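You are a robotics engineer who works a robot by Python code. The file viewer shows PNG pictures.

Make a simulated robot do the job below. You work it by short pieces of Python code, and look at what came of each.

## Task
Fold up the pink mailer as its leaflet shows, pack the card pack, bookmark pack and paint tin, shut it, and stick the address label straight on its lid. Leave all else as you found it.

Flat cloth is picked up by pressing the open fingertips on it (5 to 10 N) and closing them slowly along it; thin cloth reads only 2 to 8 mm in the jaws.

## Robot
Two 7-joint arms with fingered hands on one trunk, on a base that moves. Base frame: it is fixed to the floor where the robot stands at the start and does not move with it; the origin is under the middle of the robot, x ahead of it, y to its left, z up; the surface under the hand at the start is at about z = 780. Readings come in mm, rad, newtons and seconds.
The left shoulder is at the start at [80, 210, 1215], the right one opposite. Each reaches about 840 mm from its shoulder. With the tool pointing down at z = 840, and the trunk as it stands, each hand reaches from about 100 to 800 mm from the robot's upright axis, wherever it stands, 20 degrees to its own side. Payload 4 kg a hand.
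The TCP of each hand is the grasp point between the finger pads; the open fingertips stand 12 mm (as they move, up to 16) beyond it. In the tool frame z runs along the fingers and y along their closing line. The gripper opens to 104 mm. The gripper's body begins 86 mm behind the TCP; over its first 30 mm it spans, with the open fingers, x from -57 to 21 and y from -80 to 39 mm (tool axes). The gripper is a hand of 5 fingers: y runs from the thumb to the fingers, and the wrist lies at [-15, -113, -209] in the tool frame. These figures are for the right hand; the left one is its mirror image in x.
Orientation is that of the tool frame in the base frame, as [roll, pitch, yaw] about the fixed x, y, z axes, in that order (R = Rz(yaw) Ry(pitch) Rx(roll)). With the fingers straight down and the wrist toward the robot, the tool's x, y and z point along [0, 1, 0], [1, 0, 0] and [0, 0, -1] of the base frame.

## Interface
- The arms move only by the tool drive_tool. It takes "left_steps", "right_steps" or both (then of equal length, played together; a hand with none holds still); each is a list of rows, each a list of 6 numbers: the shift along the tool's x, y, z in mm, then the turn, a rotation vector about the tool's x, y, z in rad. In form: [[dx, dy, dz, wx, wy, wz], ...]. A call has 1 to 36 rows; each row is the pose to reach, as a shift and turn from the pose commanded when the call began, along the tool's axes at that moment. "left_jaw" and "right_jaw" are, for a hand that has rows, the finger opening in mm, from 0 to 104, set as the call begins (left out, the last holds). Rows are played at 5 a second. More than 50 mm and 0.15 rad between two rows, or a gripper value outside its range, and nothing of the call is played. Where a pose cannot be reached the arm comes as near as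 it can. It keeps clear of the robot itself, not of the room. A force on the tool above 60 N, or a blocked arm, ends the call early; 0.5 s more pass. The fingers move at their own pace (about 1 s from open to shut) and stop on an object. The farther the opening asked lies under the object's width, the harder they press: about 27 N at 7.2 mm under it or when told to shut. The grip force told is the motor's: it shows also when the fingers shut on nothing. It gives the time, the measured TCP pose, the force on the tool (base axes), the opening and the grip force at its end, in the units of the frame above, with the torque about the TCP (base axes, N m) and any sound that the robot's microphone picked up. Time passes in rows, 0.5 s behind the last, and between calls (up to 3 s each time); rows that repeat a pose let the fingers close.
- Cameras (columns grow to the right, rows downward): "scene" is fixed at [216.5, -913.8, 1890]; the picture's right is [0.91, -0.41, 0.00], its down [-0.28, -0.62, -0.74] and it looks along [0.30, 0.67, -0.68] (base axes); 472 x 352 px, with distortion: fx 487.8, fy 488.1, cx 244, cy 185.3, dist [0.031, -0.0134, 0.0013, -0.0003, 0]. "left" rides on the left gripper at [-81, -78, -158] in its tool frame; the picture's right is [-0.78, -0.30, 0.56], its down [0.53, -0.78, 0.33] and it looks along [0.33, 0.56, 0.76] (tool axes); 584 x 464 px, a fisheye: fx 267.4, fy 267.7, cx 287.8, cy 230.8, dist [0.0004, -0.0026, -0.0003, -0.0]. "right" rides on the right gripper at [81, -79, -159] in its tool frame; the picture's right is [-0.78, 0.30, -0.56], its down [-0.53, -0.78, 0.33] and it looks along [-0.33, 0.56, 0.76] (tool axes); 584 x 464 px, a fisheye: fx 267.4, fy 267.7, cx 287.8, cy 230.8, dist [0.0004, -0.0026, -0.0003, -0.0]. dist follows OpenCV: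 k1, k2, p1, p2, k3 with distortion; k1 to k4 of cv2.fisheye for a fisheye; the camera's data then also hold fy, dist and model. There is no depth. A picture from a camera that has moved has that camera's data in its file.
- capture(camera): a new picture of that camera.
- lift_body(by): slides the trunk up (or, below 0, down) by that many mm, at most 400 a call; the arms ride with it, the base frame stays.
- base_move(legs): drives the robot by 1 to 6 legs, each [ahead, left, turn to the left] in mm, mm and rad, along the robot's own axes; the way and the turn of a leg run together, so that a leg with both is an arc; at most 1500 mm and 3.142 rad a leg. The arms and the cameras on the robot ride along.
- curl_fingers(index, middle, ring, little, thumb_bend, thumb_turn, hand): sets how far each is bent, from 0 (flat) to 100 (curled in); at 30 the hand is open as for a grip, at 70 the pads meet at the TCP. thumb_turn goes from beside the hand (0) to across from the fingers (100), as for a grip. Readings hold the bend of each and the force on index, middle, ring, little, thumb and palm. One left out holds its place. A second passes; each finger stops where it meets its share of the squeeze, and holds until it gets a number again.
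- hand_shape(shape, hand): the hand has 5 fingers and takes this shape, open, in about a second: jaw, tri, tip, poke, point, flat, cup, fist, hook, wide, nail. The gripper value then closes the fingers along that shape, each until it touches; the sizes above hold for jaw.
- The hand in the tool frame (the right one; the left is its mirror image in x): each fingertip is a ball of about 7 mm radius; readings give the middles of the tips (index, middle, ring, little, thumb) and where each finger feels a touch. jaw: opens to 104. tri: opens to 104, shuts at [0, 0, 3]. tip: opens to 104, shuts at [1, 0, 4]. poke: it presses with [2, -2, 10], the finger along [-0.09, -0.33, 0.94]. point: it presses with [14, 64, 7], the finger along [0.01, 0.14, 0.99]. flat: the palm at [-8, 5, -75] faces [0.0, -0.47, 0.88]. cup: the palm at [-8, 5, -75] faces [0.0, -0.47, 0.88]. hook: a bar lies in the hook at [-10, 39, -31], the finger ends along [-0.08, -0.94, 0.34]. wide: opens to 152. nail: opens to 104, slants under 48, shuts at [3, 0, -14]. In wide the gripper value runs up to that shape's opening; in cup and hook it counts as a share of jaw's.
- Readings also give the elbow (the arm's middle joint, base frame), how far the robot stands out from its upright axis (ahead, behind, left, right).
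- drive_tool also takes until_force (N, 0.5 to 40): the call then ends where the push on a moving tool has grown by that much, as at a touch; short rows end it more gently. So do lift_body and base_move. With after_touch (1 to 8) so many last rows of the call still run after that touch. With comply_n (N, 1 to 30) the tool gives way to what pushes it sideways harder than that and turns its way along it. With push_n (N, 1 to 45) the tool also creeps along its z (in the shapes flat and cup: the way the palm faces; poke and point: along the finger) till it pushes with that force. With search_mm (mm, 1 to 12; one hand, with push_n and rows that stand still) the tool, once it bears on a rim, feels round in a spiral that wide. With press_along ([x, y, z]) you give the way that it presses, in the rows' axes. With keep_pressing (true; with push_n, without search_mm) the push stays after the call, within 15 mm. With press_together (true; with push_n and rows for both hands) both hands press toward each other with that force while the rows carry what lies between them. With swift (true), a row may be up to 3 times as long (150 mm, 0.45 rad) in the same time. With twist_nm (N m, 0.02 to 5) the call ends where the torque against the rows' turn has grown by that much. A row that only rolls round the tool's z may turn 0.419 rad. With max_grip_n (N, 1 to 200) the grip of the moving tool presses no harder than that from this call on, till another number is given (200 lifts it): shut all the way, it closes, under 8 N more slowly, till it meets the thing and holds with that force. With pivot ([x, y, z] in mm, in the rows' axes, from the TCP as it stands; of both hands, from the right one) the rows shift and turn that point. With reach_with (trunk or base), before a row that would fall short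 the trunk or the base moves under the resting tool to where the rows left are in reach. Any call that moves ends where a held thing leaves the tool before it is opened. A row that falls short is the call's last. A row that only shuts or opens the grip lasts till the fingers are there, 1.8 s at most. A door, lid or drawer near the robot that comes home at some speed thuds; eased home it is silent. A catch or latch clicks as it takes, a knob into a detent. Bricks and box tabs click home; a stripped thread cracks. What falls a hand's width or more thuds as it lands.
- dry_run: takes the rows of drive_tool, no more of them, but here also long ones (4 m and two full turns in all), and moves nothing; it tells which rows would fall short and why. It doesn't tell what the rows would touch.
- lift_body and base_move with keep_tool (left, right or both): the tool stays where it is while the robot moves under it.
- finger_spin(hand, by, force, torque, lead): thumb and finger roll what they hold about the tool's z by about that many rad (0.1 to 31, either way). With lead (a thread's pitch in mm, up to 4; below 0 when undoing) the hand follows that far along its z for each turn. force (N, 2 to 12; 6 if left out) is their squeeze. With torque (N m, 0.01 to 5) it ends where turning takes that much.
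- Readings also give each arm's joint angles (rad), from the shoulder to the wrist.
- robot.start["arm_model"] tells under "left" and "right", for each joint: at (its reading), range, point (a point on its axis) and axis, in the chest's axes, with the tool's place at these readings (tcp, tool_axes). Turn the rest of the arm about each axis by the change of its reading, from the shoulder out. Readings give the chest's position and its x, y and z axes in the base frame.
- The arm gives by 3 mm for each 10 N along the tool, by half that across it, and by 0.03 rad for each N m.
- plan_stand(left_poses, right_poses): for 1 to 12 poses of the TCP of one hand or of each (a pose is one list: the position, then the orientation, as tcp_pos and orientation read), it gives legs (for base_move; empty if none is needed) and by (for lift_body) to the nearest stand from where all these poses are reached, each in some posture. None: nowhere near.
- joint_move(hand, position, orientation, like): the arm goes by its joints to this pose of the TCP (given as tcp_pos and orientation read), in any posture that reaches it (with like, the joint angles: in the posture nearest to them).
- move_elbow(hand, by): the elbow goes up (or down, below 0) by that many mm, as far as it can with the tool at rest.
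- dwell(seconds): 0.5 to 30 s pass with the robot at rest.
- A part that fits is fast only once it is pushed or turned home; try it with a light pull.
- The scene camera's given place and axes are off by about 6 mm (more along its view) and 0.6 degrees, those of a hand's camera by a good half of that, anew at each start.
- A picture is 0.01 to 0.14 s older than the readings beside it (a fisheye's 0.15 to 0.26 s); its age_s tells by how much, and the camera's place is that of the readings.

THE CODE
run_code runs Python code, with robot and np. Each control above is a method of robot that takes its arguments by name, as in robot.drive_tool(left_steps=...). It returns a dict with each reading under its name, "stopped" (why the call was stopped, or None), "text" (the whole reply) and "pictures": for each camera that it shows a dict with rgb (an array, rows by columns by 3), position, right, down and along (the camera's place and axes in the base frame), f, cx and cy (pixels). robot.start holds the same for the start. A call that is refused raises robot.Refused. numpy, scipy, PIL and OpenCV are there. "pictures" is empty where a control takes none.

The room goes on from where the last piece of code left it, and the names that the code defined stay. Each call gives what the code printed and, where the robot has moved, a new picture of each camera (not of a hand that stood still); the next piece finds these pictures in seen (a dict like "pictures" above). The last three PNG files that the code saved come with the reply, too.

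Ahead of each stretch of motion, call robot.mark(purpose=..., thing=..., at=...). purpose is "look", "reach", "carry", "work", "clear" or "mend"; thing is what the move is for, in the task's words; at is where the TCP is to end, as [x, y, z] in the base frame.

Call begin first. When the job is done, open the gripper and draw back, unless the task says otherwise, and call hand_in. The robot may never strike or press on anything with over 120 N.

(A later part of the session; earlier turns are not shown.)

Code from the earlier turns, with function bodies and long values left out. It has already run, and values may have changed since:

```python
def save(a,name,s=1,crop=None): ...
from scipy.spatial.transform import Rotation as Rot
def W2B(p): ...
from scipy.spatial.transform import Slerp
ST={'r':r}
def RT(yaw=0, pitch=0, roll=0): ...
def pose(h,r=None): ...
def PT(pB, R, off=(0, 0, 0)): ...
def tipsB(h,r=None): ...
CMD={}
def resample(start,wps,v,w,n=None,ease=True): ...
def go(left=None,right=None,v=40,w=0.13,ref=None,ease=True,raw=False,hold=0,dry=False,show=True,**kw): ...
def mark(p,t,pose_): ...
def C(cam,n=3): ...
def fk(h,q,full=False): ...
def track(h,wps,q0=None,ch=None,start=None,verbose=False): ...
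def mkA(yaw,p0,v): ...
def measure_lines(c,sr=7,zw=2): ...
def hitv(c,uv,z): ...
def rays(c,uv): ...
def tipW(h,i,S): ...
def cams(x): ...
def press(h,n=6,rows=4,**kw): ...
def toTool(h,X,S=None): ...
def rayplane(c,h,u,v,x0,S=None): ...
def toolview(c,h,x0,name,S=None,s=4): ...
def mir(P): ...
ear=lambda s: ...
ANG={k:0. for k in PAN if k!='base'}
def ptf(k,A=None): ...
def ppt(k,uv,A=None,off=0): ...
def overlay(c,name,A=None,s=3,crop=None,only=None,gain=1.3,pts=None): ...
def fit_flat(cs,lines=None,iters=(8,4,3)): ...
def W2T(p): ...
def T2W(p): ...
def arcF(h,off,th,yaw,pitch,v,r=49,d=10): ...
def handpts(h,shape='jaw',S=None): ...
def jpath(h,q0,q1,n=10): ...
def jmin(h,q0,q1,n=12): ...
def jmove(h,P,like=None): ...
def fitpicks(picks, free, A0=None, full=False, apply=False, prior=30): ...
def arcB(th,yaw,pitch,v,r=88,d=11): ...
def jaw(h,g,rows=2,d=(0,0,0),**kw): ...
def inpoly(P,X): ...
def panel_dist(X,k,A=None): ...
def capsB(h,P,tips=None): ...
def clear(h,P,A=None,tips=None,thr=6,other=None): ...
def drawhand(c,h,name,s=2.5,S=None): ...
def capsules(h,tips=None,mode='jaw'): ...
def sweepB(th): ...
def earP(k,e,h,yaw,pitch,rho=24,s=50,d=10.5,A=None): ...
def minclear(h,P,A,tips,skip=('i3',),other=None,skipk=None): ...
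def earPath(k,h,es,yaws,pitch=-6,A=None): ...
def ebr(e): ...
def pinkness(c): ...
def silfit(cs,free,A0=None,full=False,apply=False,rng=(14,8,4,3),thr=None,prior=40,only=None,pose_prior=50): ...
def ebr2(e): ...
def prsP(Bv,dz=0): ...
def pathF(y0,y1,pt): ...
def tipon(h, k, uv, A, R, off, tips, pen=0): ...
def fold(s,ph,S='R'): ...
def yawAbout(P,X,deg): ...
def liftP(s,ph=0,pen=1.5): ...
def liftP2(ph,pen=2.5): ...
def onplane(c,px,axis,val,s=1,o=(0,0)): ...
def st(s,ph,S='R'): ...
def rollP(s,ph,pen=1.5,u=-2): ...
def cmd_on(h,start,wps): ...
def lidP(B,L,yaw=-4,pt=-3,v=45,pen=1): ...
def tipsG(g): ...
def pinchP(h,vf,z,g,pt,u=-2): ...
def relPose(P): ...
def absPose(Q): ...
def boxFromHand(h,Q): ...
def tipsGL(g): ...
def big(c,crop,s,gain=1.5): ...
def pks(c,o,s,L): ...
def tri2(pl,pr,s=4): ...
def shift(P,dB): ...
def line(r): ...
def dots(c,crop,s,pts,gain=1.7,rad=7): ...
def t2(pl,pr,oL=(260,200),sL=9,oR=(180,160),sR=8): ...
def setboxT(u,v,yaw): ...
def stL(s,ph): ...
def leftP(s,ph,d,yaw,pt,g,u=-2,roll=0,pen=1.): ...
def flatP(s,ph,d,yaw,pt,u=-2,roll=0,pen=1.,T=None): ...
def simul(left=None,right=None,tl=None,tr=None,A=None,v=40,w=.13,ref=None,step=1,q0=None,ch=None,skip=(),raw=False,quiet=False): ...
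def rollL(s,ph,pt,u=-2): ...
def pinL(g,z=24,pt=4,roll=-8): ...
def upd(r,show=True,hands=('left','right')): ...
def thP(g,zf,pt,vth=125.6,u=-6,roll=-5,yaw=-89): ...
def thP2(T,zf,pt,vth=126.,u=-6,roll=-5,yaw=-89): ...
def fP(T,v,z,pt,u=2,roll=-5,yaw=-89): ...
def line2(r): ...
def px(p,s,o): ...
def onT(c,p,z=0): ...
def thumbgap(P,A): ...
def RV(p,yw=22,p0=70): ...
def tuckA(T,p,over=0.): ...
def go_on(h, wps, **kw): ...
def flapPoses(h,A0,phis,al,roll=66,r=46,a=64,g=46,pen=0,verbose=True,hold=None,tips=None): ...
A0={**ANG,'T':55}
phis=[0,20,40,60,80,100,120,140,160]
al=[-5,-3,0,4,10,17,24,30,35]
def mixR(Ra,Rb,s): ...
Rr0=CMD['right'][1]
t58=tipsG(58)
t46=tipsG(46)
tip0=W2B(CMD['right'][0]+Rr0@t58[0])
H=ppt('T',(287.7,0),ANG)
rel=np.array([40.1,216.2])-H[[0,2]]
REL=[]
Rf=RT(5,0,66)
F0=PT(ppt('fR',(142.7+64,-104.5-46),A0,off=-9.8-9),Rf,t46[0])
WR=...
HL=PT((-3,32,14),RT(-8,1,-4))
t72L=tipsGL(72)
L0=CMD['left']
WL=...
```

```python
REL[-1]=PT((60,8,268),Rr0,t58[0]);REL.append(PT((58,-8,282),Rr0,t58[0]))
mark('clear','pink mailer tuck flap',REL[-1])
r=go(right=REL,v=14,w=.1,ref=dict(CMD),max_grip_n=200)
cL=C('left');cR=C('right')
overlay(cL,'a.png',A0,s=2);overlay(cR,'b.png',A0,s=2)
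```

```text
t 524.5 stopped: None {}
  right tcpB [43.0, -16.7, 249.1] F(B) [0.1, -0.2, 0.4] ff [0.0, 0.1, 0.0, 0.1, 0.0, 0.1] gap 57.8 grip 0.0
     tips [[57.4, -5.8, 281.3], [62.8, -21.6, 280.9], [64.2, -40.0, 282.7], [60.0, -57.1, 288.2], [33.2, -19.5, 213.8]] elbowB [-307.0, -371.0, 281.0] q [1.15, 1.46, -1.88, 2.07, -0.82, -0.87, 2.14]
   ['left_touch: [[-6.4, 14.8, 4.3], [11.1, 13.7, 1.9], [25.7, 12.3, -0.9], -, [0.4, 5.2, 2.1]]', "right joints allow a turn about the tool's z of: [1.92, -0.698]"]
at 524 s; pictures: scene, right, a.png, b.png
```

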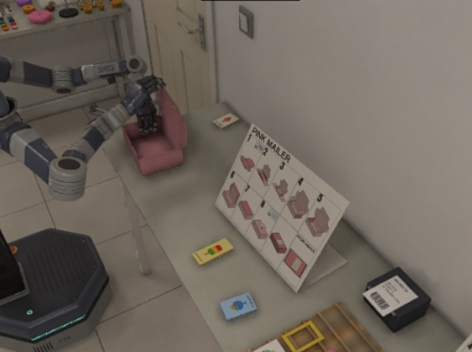

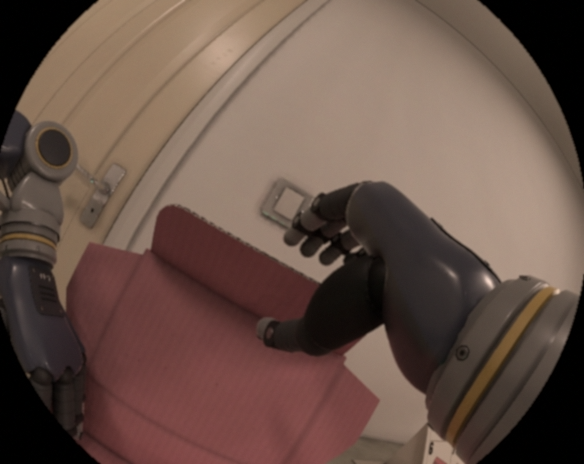

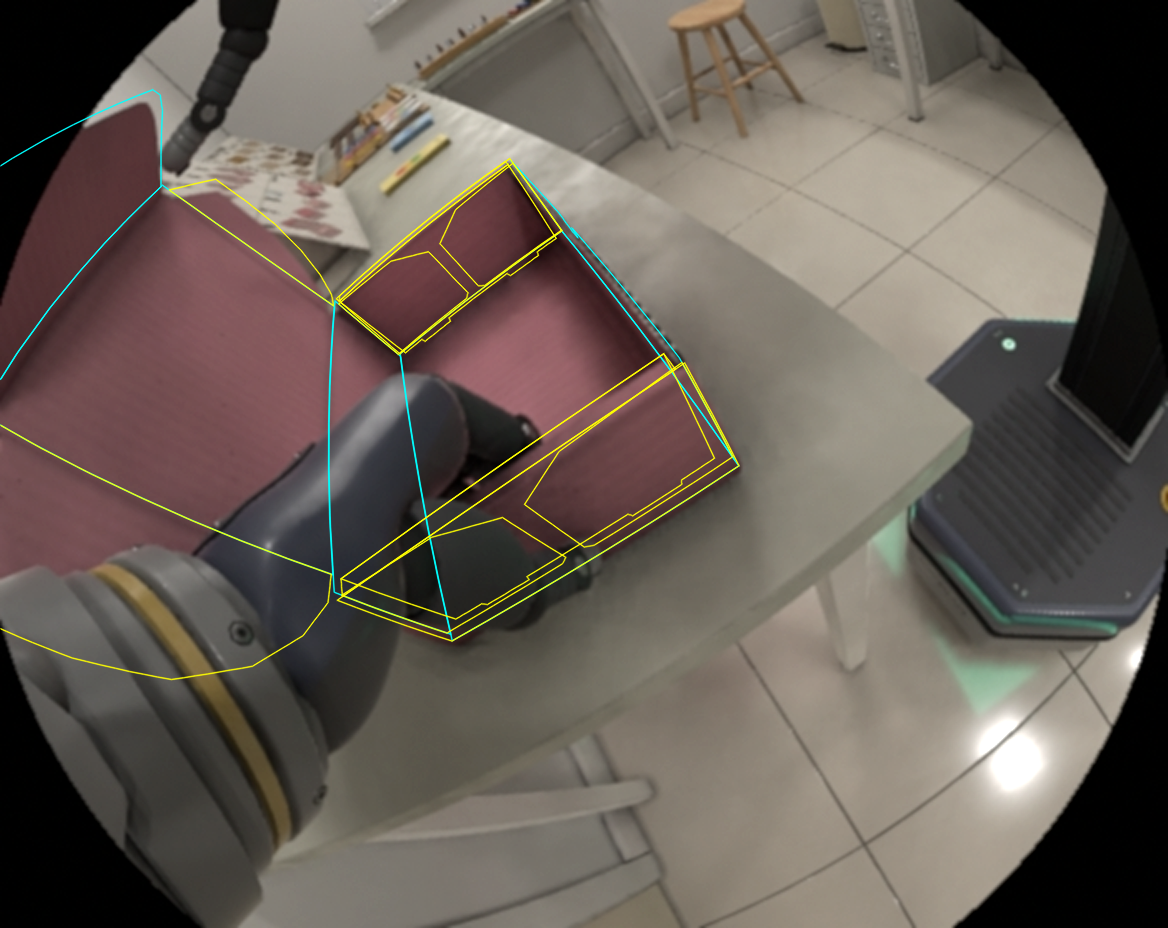

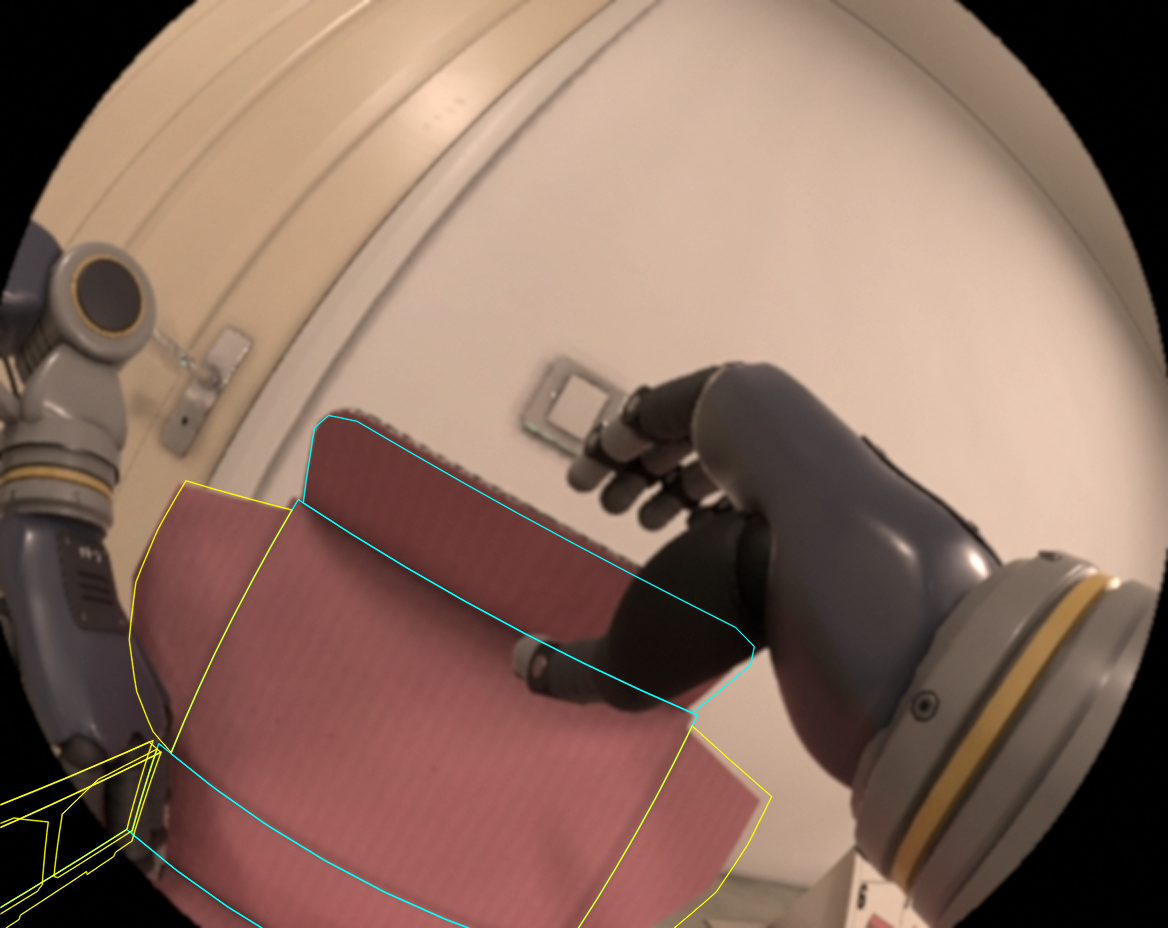

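```python
ANG['T']=52;ANG['L']=-6.5;A0=dict(ANG)
F0=PT(ppt('fR',(142.7+64,-104.5-46),A0,off=-9.8-10),Rf,t46[0])
WR=[PT((50,-75,284),mixR(Rr0,Rf,.2),t46[0]),PT((58,-158,255),mixR(Rr0,Rf,.55),t46[0]),PT((94,-198,178),mixR(Rr0,Rf,.92),t46[0]),shift(F0,(4,-26,8)),F0]
WL=[shift(L0,(0,0,4)),shift(L0,(-3,0,72)),PT((-20,75,104),mixR(L0[1],HL[1],.5)),PT((-5,36,88),mixR(L0[1],HL[1],.97)),shift(HL,(0,0,50)),shift(HL,(0,0,3))]
SL=[L0,L0]+resample(L0,WL,32,.12);SR=resample(CMD['right'],WR,35,.12,n=len(SL))
q,out=simul(left=SL,right=SR,tl=t72L,tr=t46,A=A0,raw=True,ref=dict(CMD),step=2)
print(go(left=SL,right=SR,raw=True,ref=dict(CMD),dry=True)['text'][:300])
```

```text
0 | l [-6, 123, 23] (11, 'table:t3') ik 0 mg 0.46 elb [-221, 379, 164] | r [42, -28, 251] (11, 'T:i3') ik 0 mg 0.49 elb [-330, -379, 248]
 2 | l [-6, 123, 39] (15, 'L:palm') ik 0 mg 0.47 elb [-216, 388, 177] | r [35, -64, 257] (14, 'T:m3') ik 0 mg 0.46 elb [-381, -390, 234]
 4 | l [-9, 122, 96] (25, 'L:palm') ik 0 mg 0.45 elb [-206, 401, 208] | r [32, -96, 256] (14, 'T:i3') ik 0 mg 0.35 elb [-410, -399, 258]
 6 | l [-13, 107, 98] (26, 'L:palm') ik 0 mg 0.61 elb [-215, 420, 202] | r [32, -122, 249] (20, 'T:i3') ik 0 mg 0.31 elb [-424, -404, 299]
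 8 | l [-16, 92, 101] (21, 'rL:t3') ik 0 mg 0.74 elb [-220, 430, 201] | r [32, -149, 242] (38, 'T:i3') ik 0 mg 0.30 elb [-425, -401, 351]
10 | l [-20, 77, 104] (20, 'rL:t3') ik 0 mg 0.81 elb [-218, 433, 207] | r [37, -170, 230] (41, 'fR:r3') ik 0 mg 0.36 elb [-409, -394, 382]
12 | l [-16, 63, 99] (22, 'L:l2') ik 0 mg 0.81 elb [-212, 423, 214] | r [47, -183, 209] (25, 'fR:m3') ik 0 mg 0.36 elb [-381, -389, 383]
14 | l [-11, 50, 94] (17, 'L:r1') ik 0 mg 0.75 elb [-202, 403, 220] | r [56, -195, 189] (19, 'fR:i3') ik 0 mg 0.41 elb [-352, -386, 370]
16 | l [-6, 37, 89] (15, 'L:r1') ik 0 mg 0.64 elb [-192, 374, 229] | r [67, -202, 164] (23, 'fR:i3') ik 0 mg 0.42 elb [-321, -379, 345]
18 | l [-3, 32, 33] (6, 'L:m1') ik 0 mg 0.70 elb [-198, 364, 204] | r [75, -171, 131] (11, 'fR:i3') ik 0 mg 0.37 elb [-298, -371, 319]
19 | l [-3, 32, 17] (5, 'base:m3') ik 0 mg 0.73 elb [-202, 364, 194] | r [73, -159, 127] (10, 'fR:i3') ik 0 mg 0.38 elb [-299, -371, 318]
20 rows: every row is in reach
left fingertips at the last pose, as now bent (base frame): [[505.0, 543.0, 795.0], [506.0, 560.0, 796.0], [508.0, 576.0, 797.0], [534.0, 588.0, 808.0], [487.0, 550.0, 797.0]]
right fingertips at the last pose, as now bent (base frame): [[600.0, 375.0, 910.0], [600.0, 368.0, 895.0], [602.0, 358.0, 881.0], [605.0, 341.0, 872.0], [527.0, 364.0, 905.0]]
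every row is in reach
left fingertips at the last pose, as now bent (base frame): [[505.0, 543.0, 795.0], [506.0, 560.0, 796.0], [508.0, 576.0, 797.0], [534.0, 588.0, 808.0], [487.0, 550.0, 797.0]]
right fingertips at the last pose, as now bent (base frame): [[600.0, 375.0, 910.0], [600.0, 368.0, 89
at 524 s; pictures: scene
```

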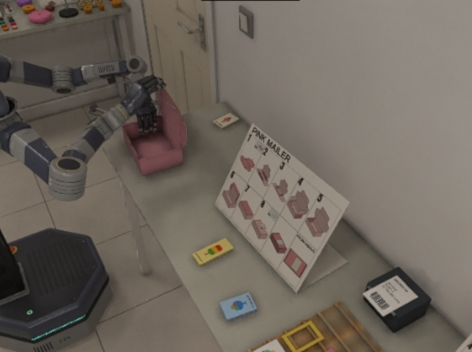

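```python
mark('reach','pink mailer lid right flap',F0)
r=go(left=SL,right=SR,raw=True,ref=dict(CMD),left_jaw=72,right_jaw=46)
cL=C('left');cR=C('right')
overlay(cL,'a.png',s=2);overlay(cR,'b.png',s=2)
```

```text
t 529.6 stopped: None {}
  left tcpB [-3.2, 30.8, 18.3] F(B) [-0.6, 0.3, -0.1] ff [0.0, 0.0, 0.1, 0.1, 0.0, 0.0] gap 73.3 grip 0.1
     tips [[38.8, 19.2, 15.8], [40.7, 35.1, 14.0], [44.6, 52.1, 17.4], [47.2, 67.6, 29.2], [-46.4, 37.0, 14.6]] elbowB [-239.0, 333.0, 124.0] q [-0.09, 0.94, -1.03, 1.37, 0.32, -1.4, 0.92]
  right tcpB [74.2, -156.4, 126.2] F(B) [-0.3, -0.2, -0.9] ff [0.2, 0.0, 0.0, 0.1, 0.1, 0.0] gap 45.6 grip 0.0
     tips [[103.7, -147.3, 130.2], [104.5, -154.3, 114.8], [106.4, -164.8, 100.9], [110.0, -180.8, 91.6], [42.7, -156.5, 125.0]] elbowB [-316.0, -372.0, 258.0] q [1.19, 1.4, -1.72, 1.04, -0.32, 0.96, 2.84]
   ["left joints allow a turn about the tool's z of: [2.094, -1.571]", "right joints allow a turn about the tool's z of: [0.349, -1.047]"]
at 530 s; pictures: scene, right, left, a.png, b.png
```

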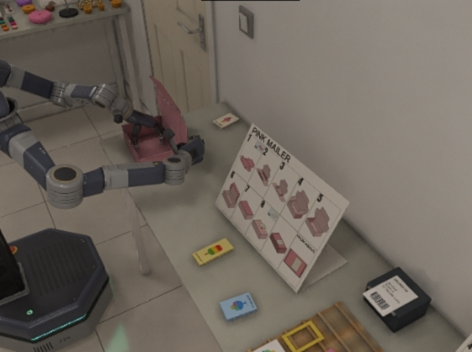

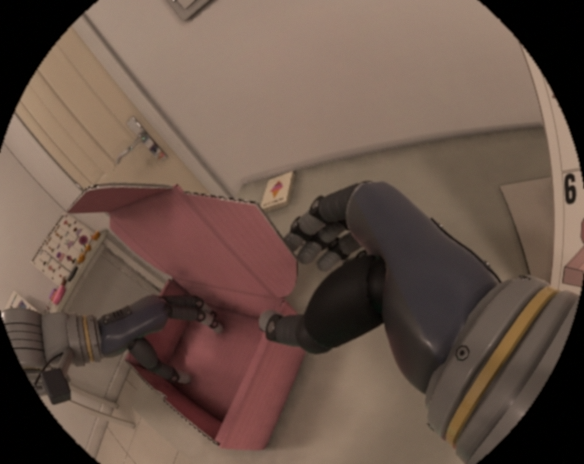

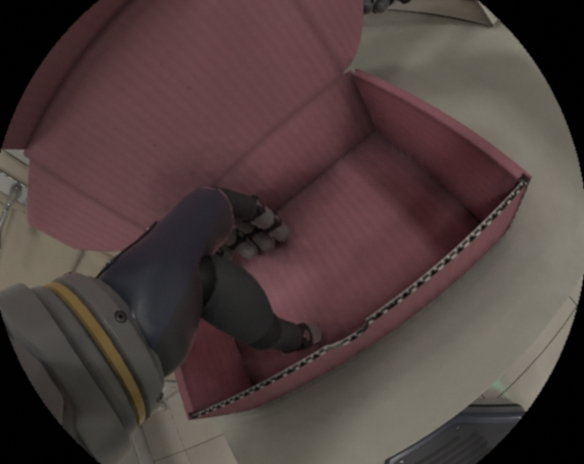

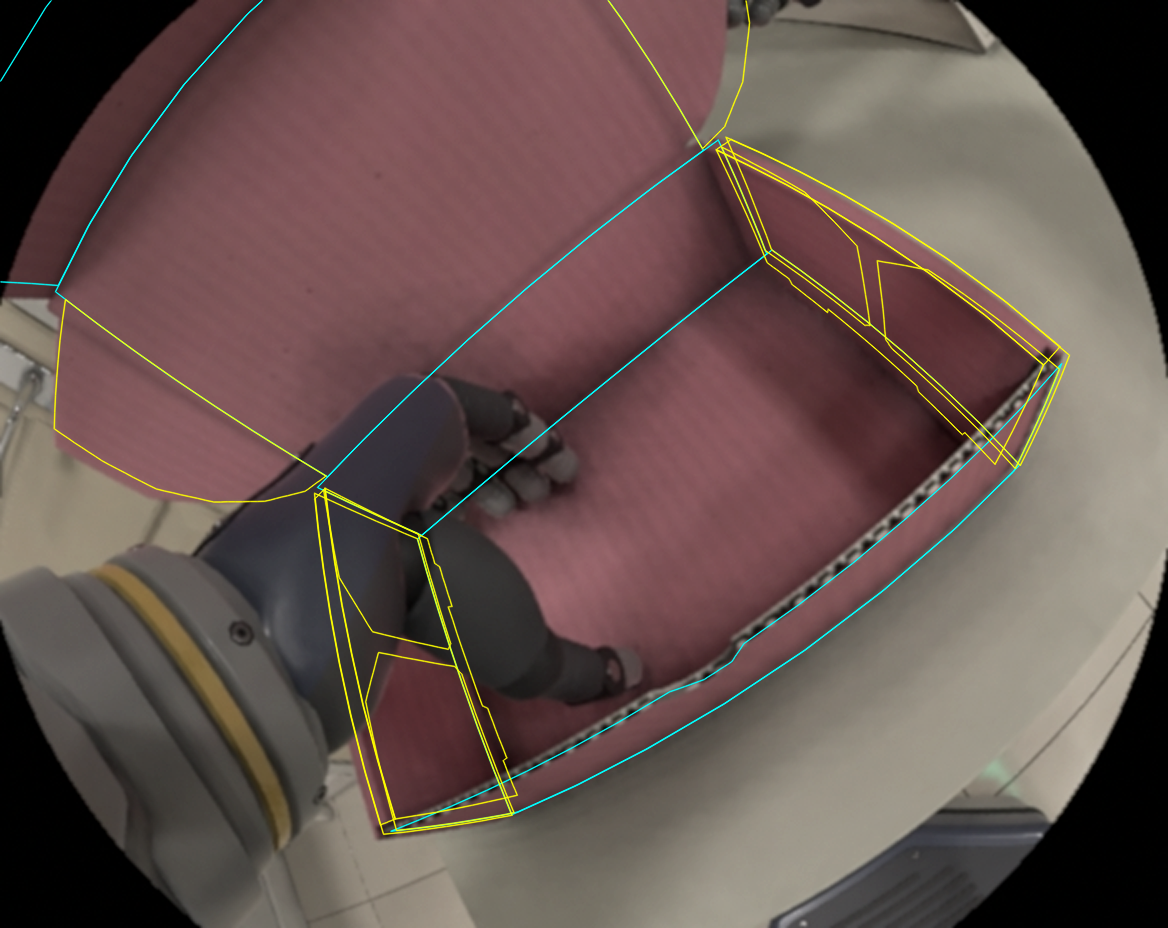

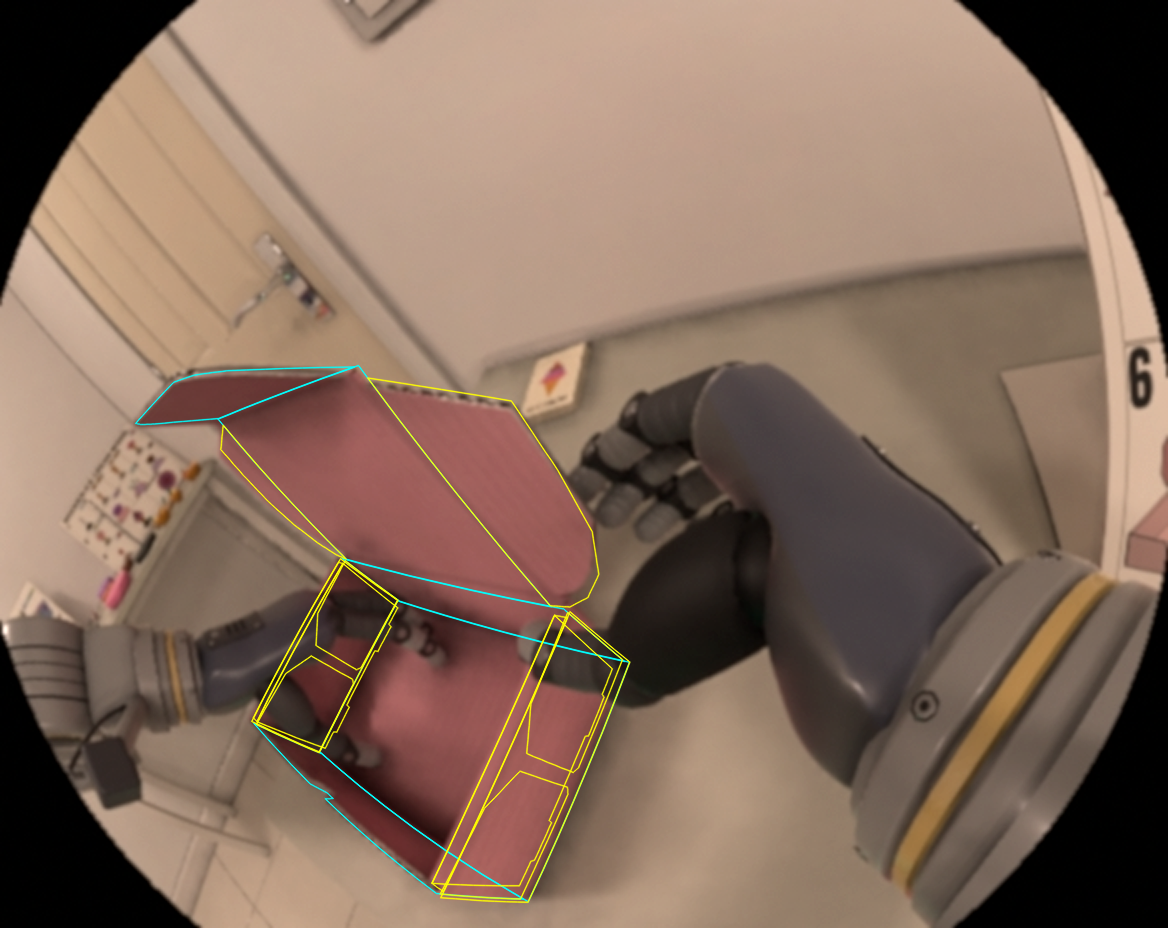

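```python
mark('work','pink mailer',HL)
r=press('left',14,rows=4)
cL=C('left');cR=C('right')
save(big(cL,(280,0,560,240),4,1.6),'a.png');save(big(cR,(60,170,330,464),4,1.5),'b.png');save(big(cL,(0,100,330,430),3,1.6),'c.png')
```

```text
t 530.6 stopped: None {}
  left tcpB [0.3, 31.8, 14.3] F(B) [-0.4, 0.1, 14.3] ff [0.0, 4.2, 0.1, 0.0, 9.7, 0.0] gap 72.5 grip 0.1
     tips [[42.4, 20.3, 11.8], [43.4, 36.6, 9.7], [48.0, 53.3, 13.5], [50.6, 68.7, 25.3], [-44.2, 38.0, 10.9]] elbowB [-242.0, 331.0, 121.0] q [-0.1, 0.94, -1.02, 1.36, 0.32, -1.39, 0.92]
   ['left_touch: [-, [14.8, 42.1, 12.5], -, -, [5.7, -48.9, 9.8]]', "left joints allow a turn about the tool's z of: [2.094, -1.571]"]
at 531 s; pictures: scene, left, a.png, b.png, c.png
```

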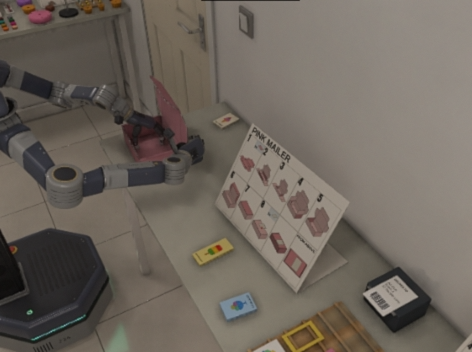

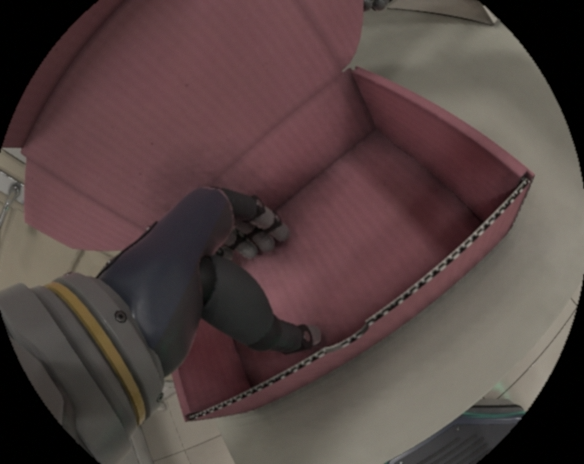

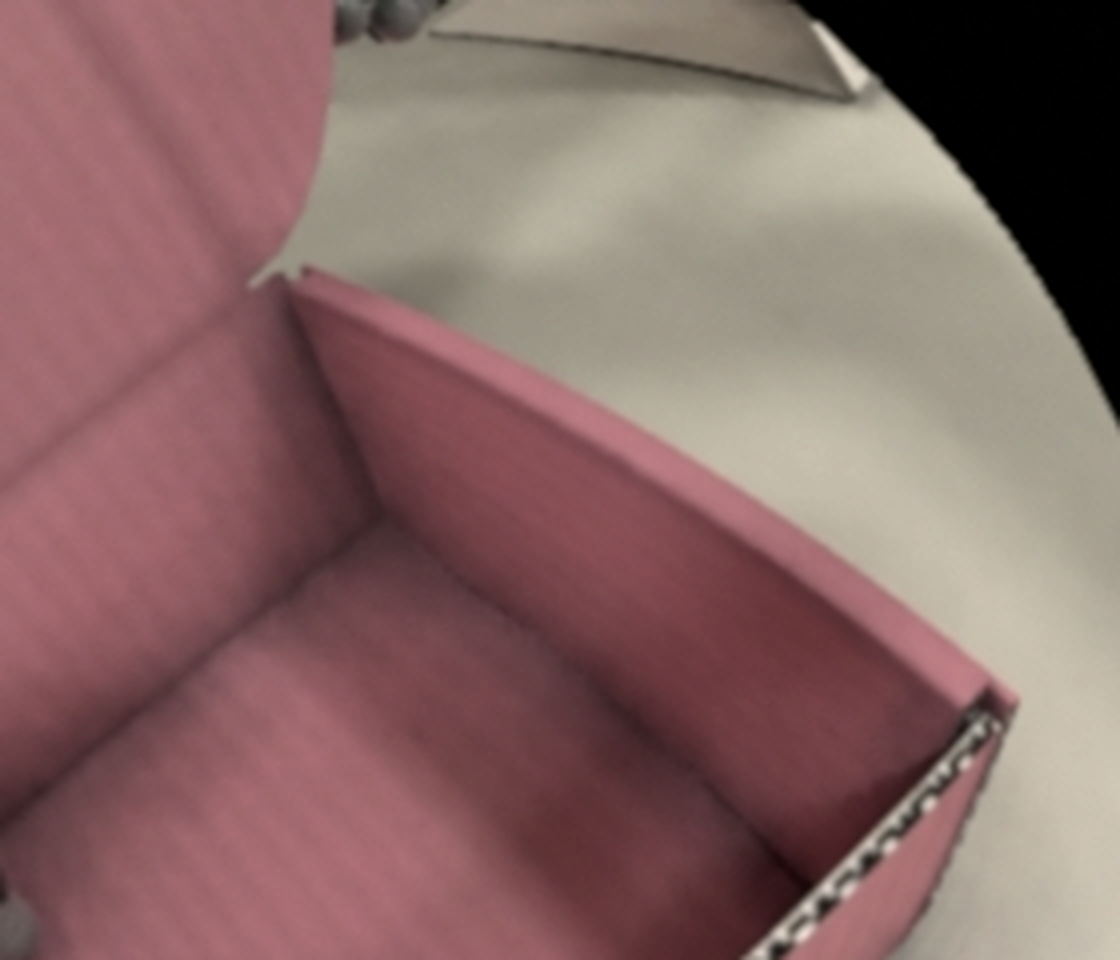

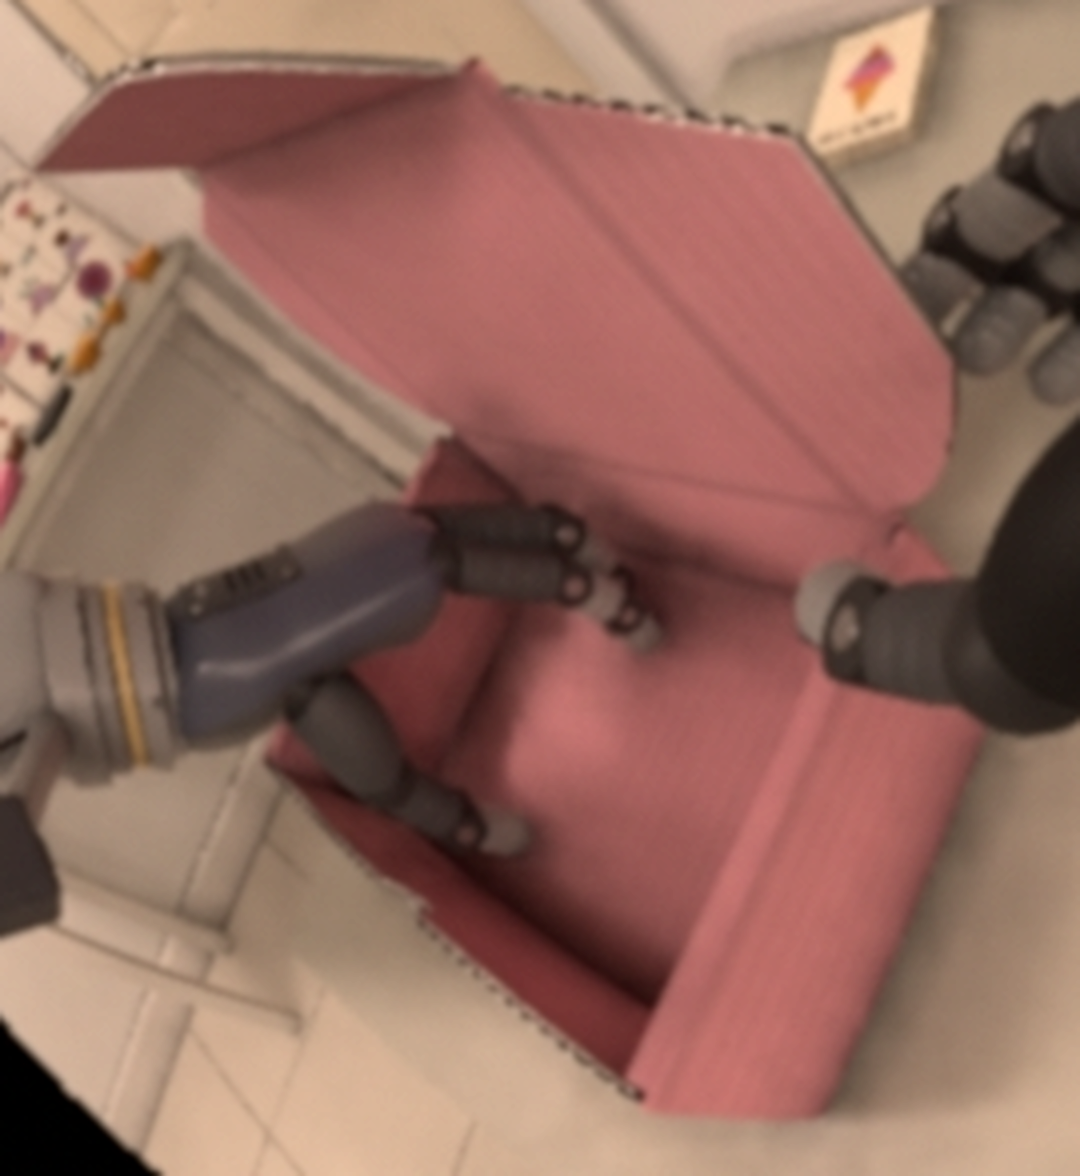

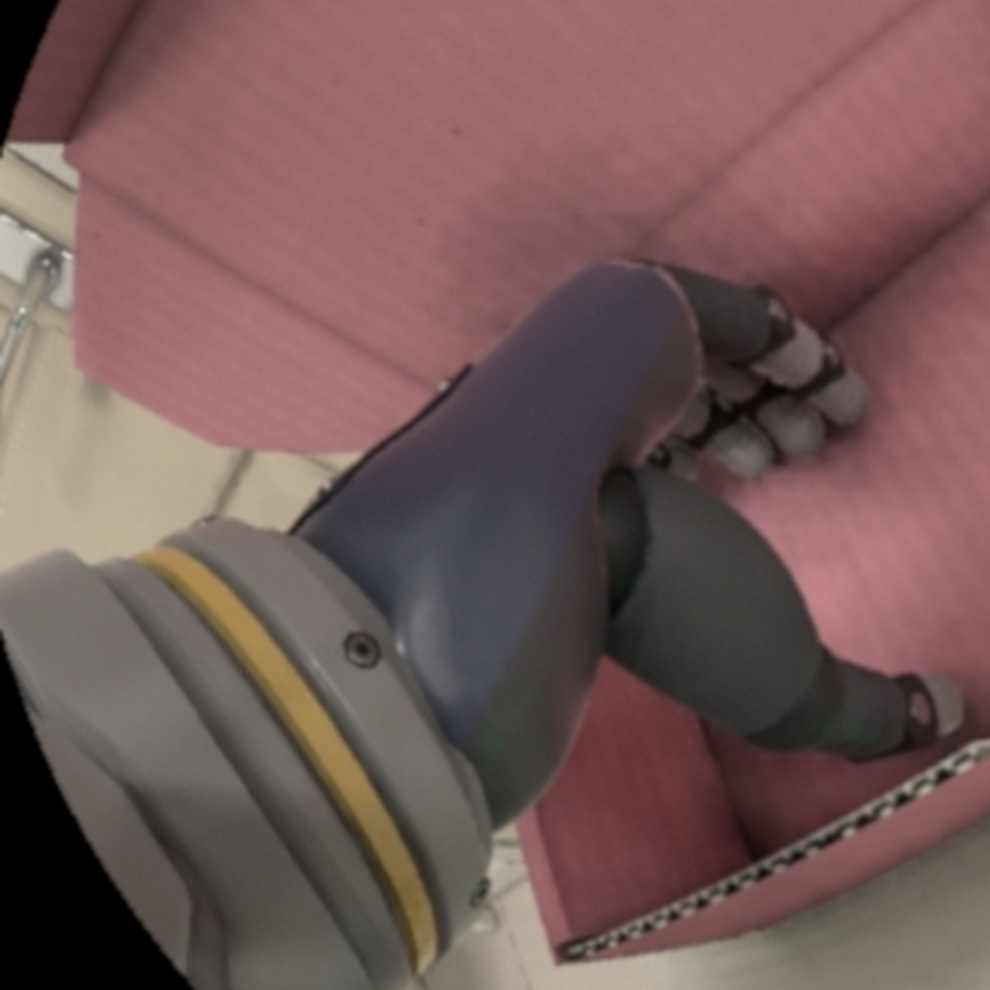

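```python
pk=pks(cL,(280,0),4,[('L',(142.7,-104.5),(250,287)),('B',(142.7,-112.5),(282,275)),('F',(-141.4,-112.5),(988,718)),('sR',(-74.6,-183.5),(1018,700)),('sR',(74.6,-183.5),(305,270)),('base',(73,-107),(380,515))])
pk+=pks(cL,(0,100),3,[('F',(-141.4,112.5),(567,950)),('L',(287.7,104.5),(64,155)),('fL',(282,104.5),(78,172)),('fL',(263,164),(76,365))])
pk+=pks(cR,(60,170),4,[('L',(287.7,-104.5),(478,65)),('fR',(282,-104.5),(508,92)),('fR',(263,-164),(797,135)),('L',(142.7,-104.5),(880,520)),('F',(-141.4,-112.5),(640,1097)),('base',(-75,-117.5),(822,1113)),('F',(-141.4,112.5),(268,762))])
fitpicks(pk,['L','fR','fL'],full=True)
fitpicks(pk,['L'],apply=True)
overlay(cL,'a.png',s=4,crop=(280,0,560,240));overlay(cR,'b.png',s=4,crop=(60,170,330,464))
print(tipsB('right').round(1))
```

```text
pose [ 1.9  1.8  0.4 -2.4 -0.3  0.6] {'L': np.float64(-4.1), 'fR': np.float64(-0.1), 'fL': np.float64(1.3)} res [[3.2, 3.1], [2.6, 0.8], [0.1, -0.5], [-3.3, -0.5], [0.8, 0.7], [0.9, 2.1], [0.1, 0.2], [-0.2, 0.4], [0.4, -1.5], [-3.1, -0.6], [0.1, 0.2], [-2.7, -0.7], [-3.9, -1.0], [-2.8, 0.4], [0.5, -2.2], [0.9, 0.1], [2.1, -0.4]]
pose [1.4 2.2 0.5] {'L': np.float64(-4.4)} res [[2.4, 1.2], [1.9, -1.2], [2.0, -0.6], [-1.4, -0.6], [0.1, -1.3], [-0.1, 0.9], [-2.1, 2.6], [-4.6, -1.2], [-4.1, -3.0], [-6.9, -2.2], [-3.2, -0.8], [-5.9, -1.6], [-6.7, -1.8], [-4.7, 0.1], [-0.6, -1.5], [0.1, 0.2], [0.5, -0.2]]
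[[  99.  -148.7  130.7]
 [  99.7 -155.7  115.4]
 [ 101.6 -166.2  101.4]
 [ 105.1 -182.3   92.2]
 [  37.9 -157.4  125.5]]
at 531 s; pictures: a.png, b.png
```

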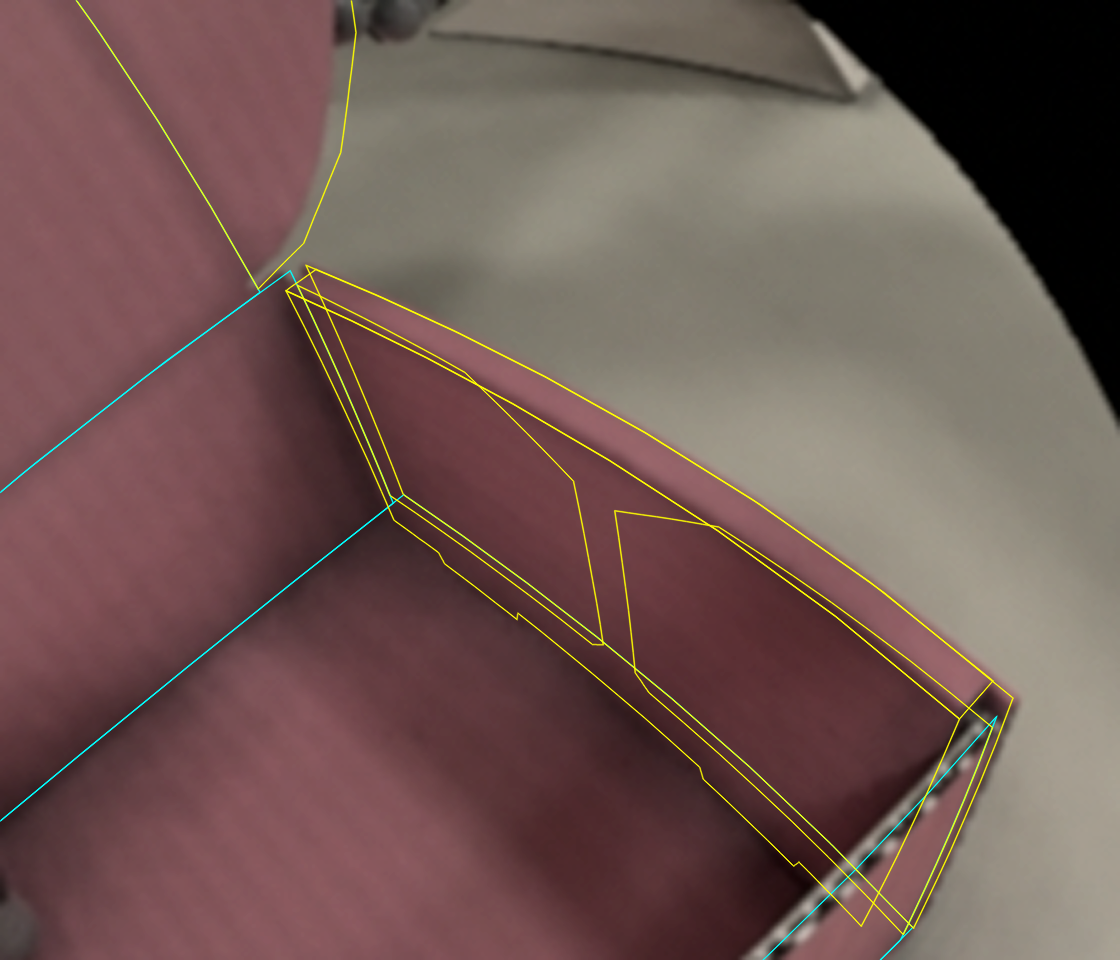

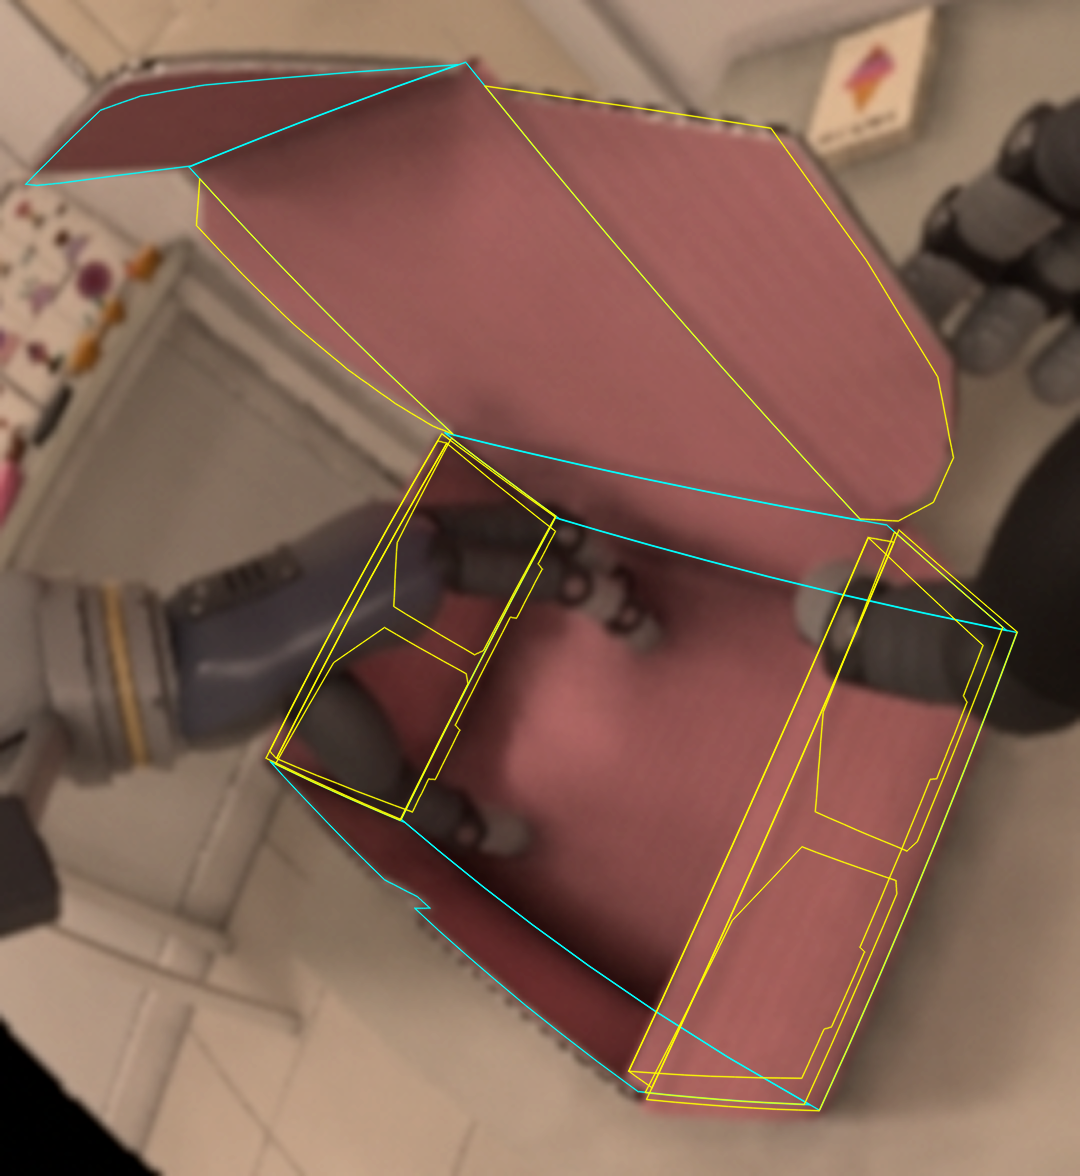

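```python
ANG['L']=-6.5;A0=dict(ANG)
phis=[0,20,40,60,80,100,120,140,160];al=[-5,-3,0,4,10,17,24,30,35]
FR=flapPoses('right',A0,phis,al,r=43,a=66,hold=capsB('left',pose('left')),verbose=False)
print(track('right',FR)[:2])
mark('work','pink mailer lid right flap',FR[4])
r=go(right=FR[:5],v=9,w=.1,ref=dict(CMD))
print(r['left_contact_force'],r['left_finger forces'])
cL=C('left');cR=C('right')
overlay(cL,'a.png',{**A0,'fR':80},s=2,only=['L','fR','B','F','sR','T']);overlay(cR,'b.png',{**A0,'fR':80},s=2,only=['L','fR','B','F','sR','T'])
```

```text
(np.float64(0.0), np.float64(0.25))
t 533.1 stopped: None {}
  right tcpB [12.4, -122.8, 135.8] F(B) [1.0, -5.2, -0.9] ff [4.6, 0.5, 0.1, 0.1, 0.1, 0.0] gap 45.8 grip 0.1
     tips [[43.5, -121.2, 139.8], [41.3, -128.6, 125.1], [41.1, -139.6, 110.5], [40.4, -156.1, 101.4], [-18.1, -114.7, 134.7]] elbowB [-399.0, -397.0, 306.0] q [1.46, 1.56, -1.91, 1.67, -0.09, 0.38, 2.78]
   ['left_touch: [-, [16.3, 39.7, 10.4], -, -, [1.8, -48.2, 10.5]]', 'right_touch: [[6.4, 27.0, 7.2], [-5.9, 28.0, 11.9], -, -, -]', "right joints allow a turn about the tool's z of: [0.175, -2.094]"]
[-0.3, 2.8, 13.4] [0.1, 2.5, 0.0, 0.0, 11.0, 0.1]
at 533 s; pictures: scene, right, left, a.png, b.png
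```

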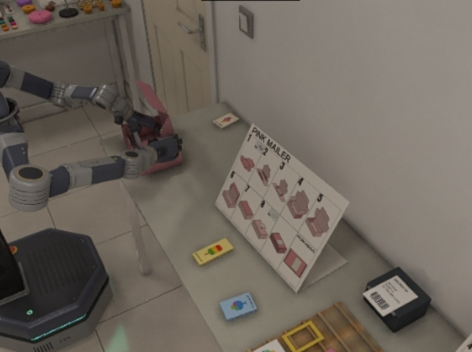

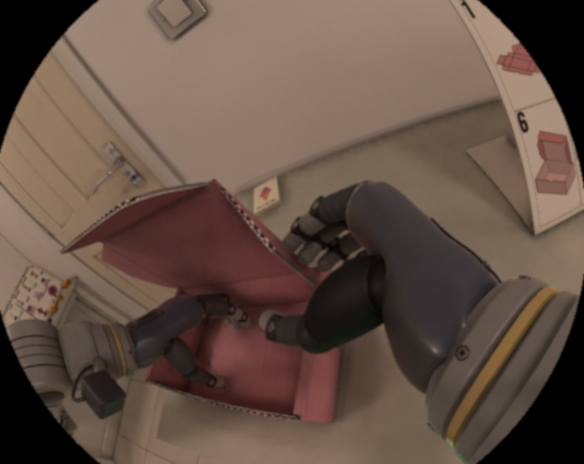

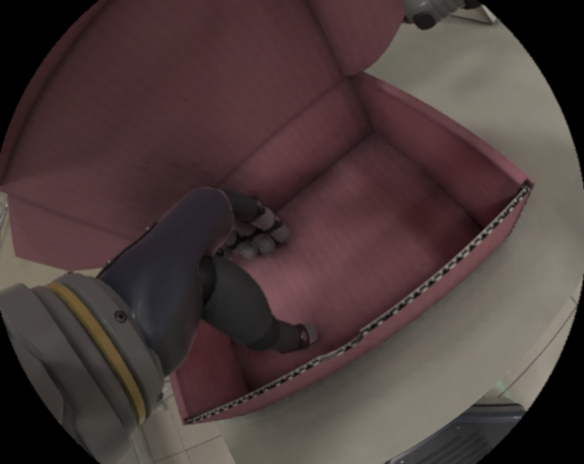

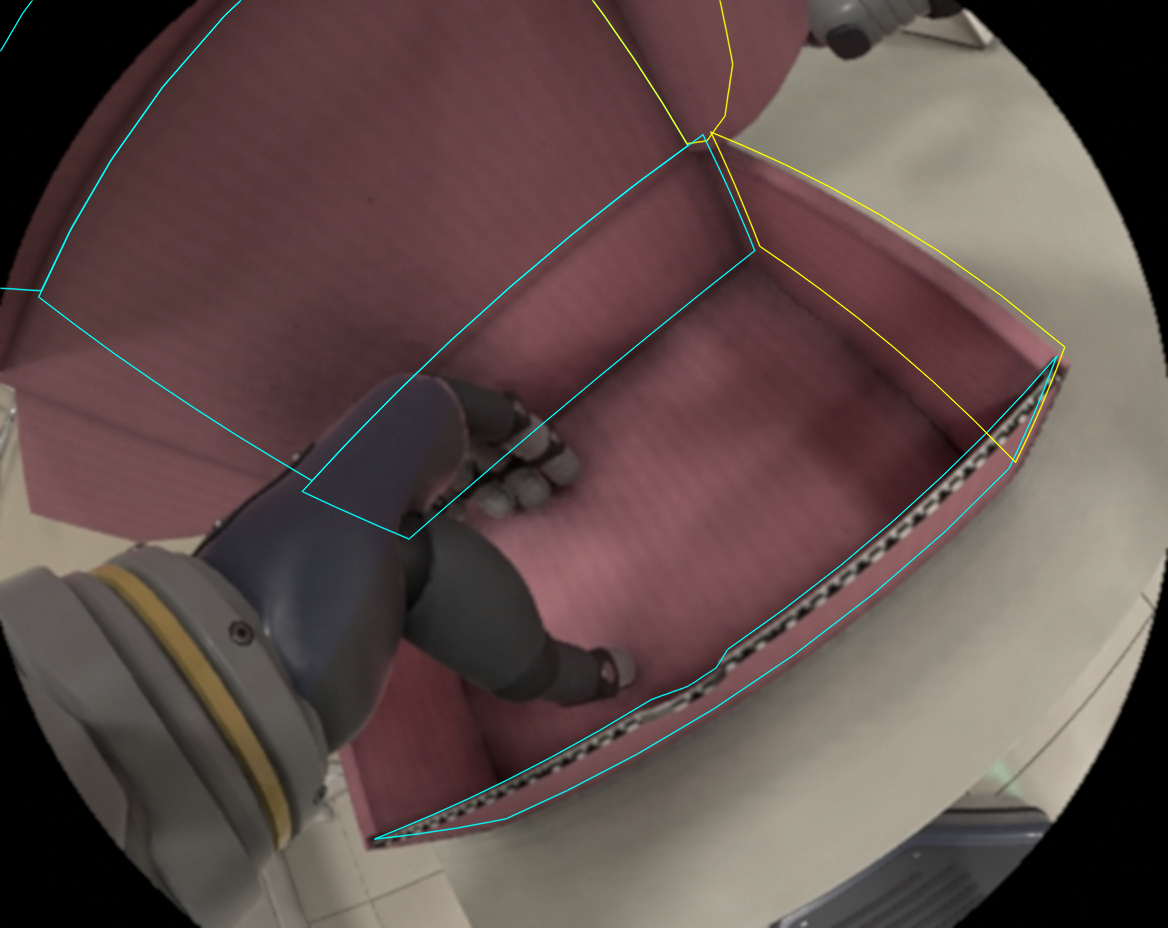

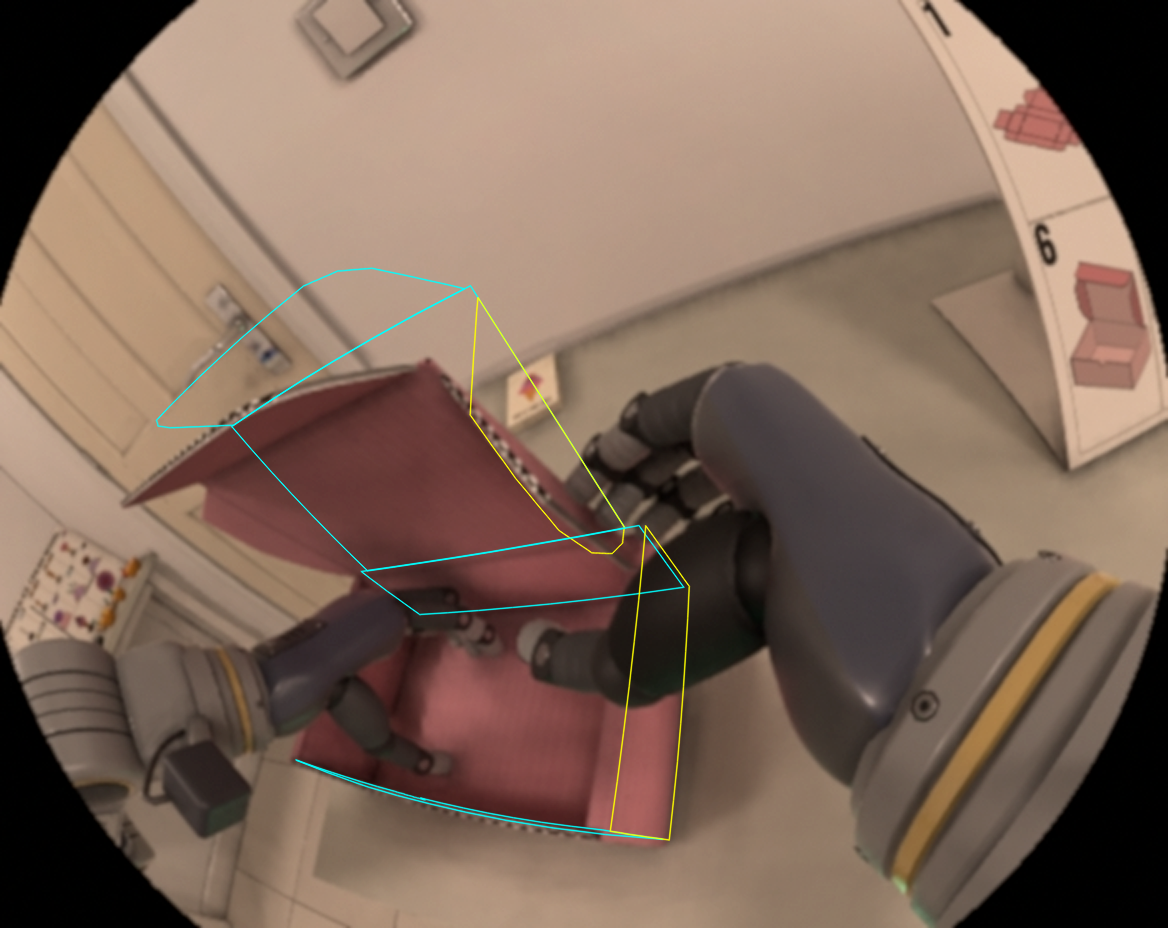

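```python
save(big(cR,(50,160,360,440),4,1.6),'a.png');save(big(cL,(280,0,560,240),4,1.7),'b.png')
```

```text
at 533 s; pictures: a.png, b.png
```

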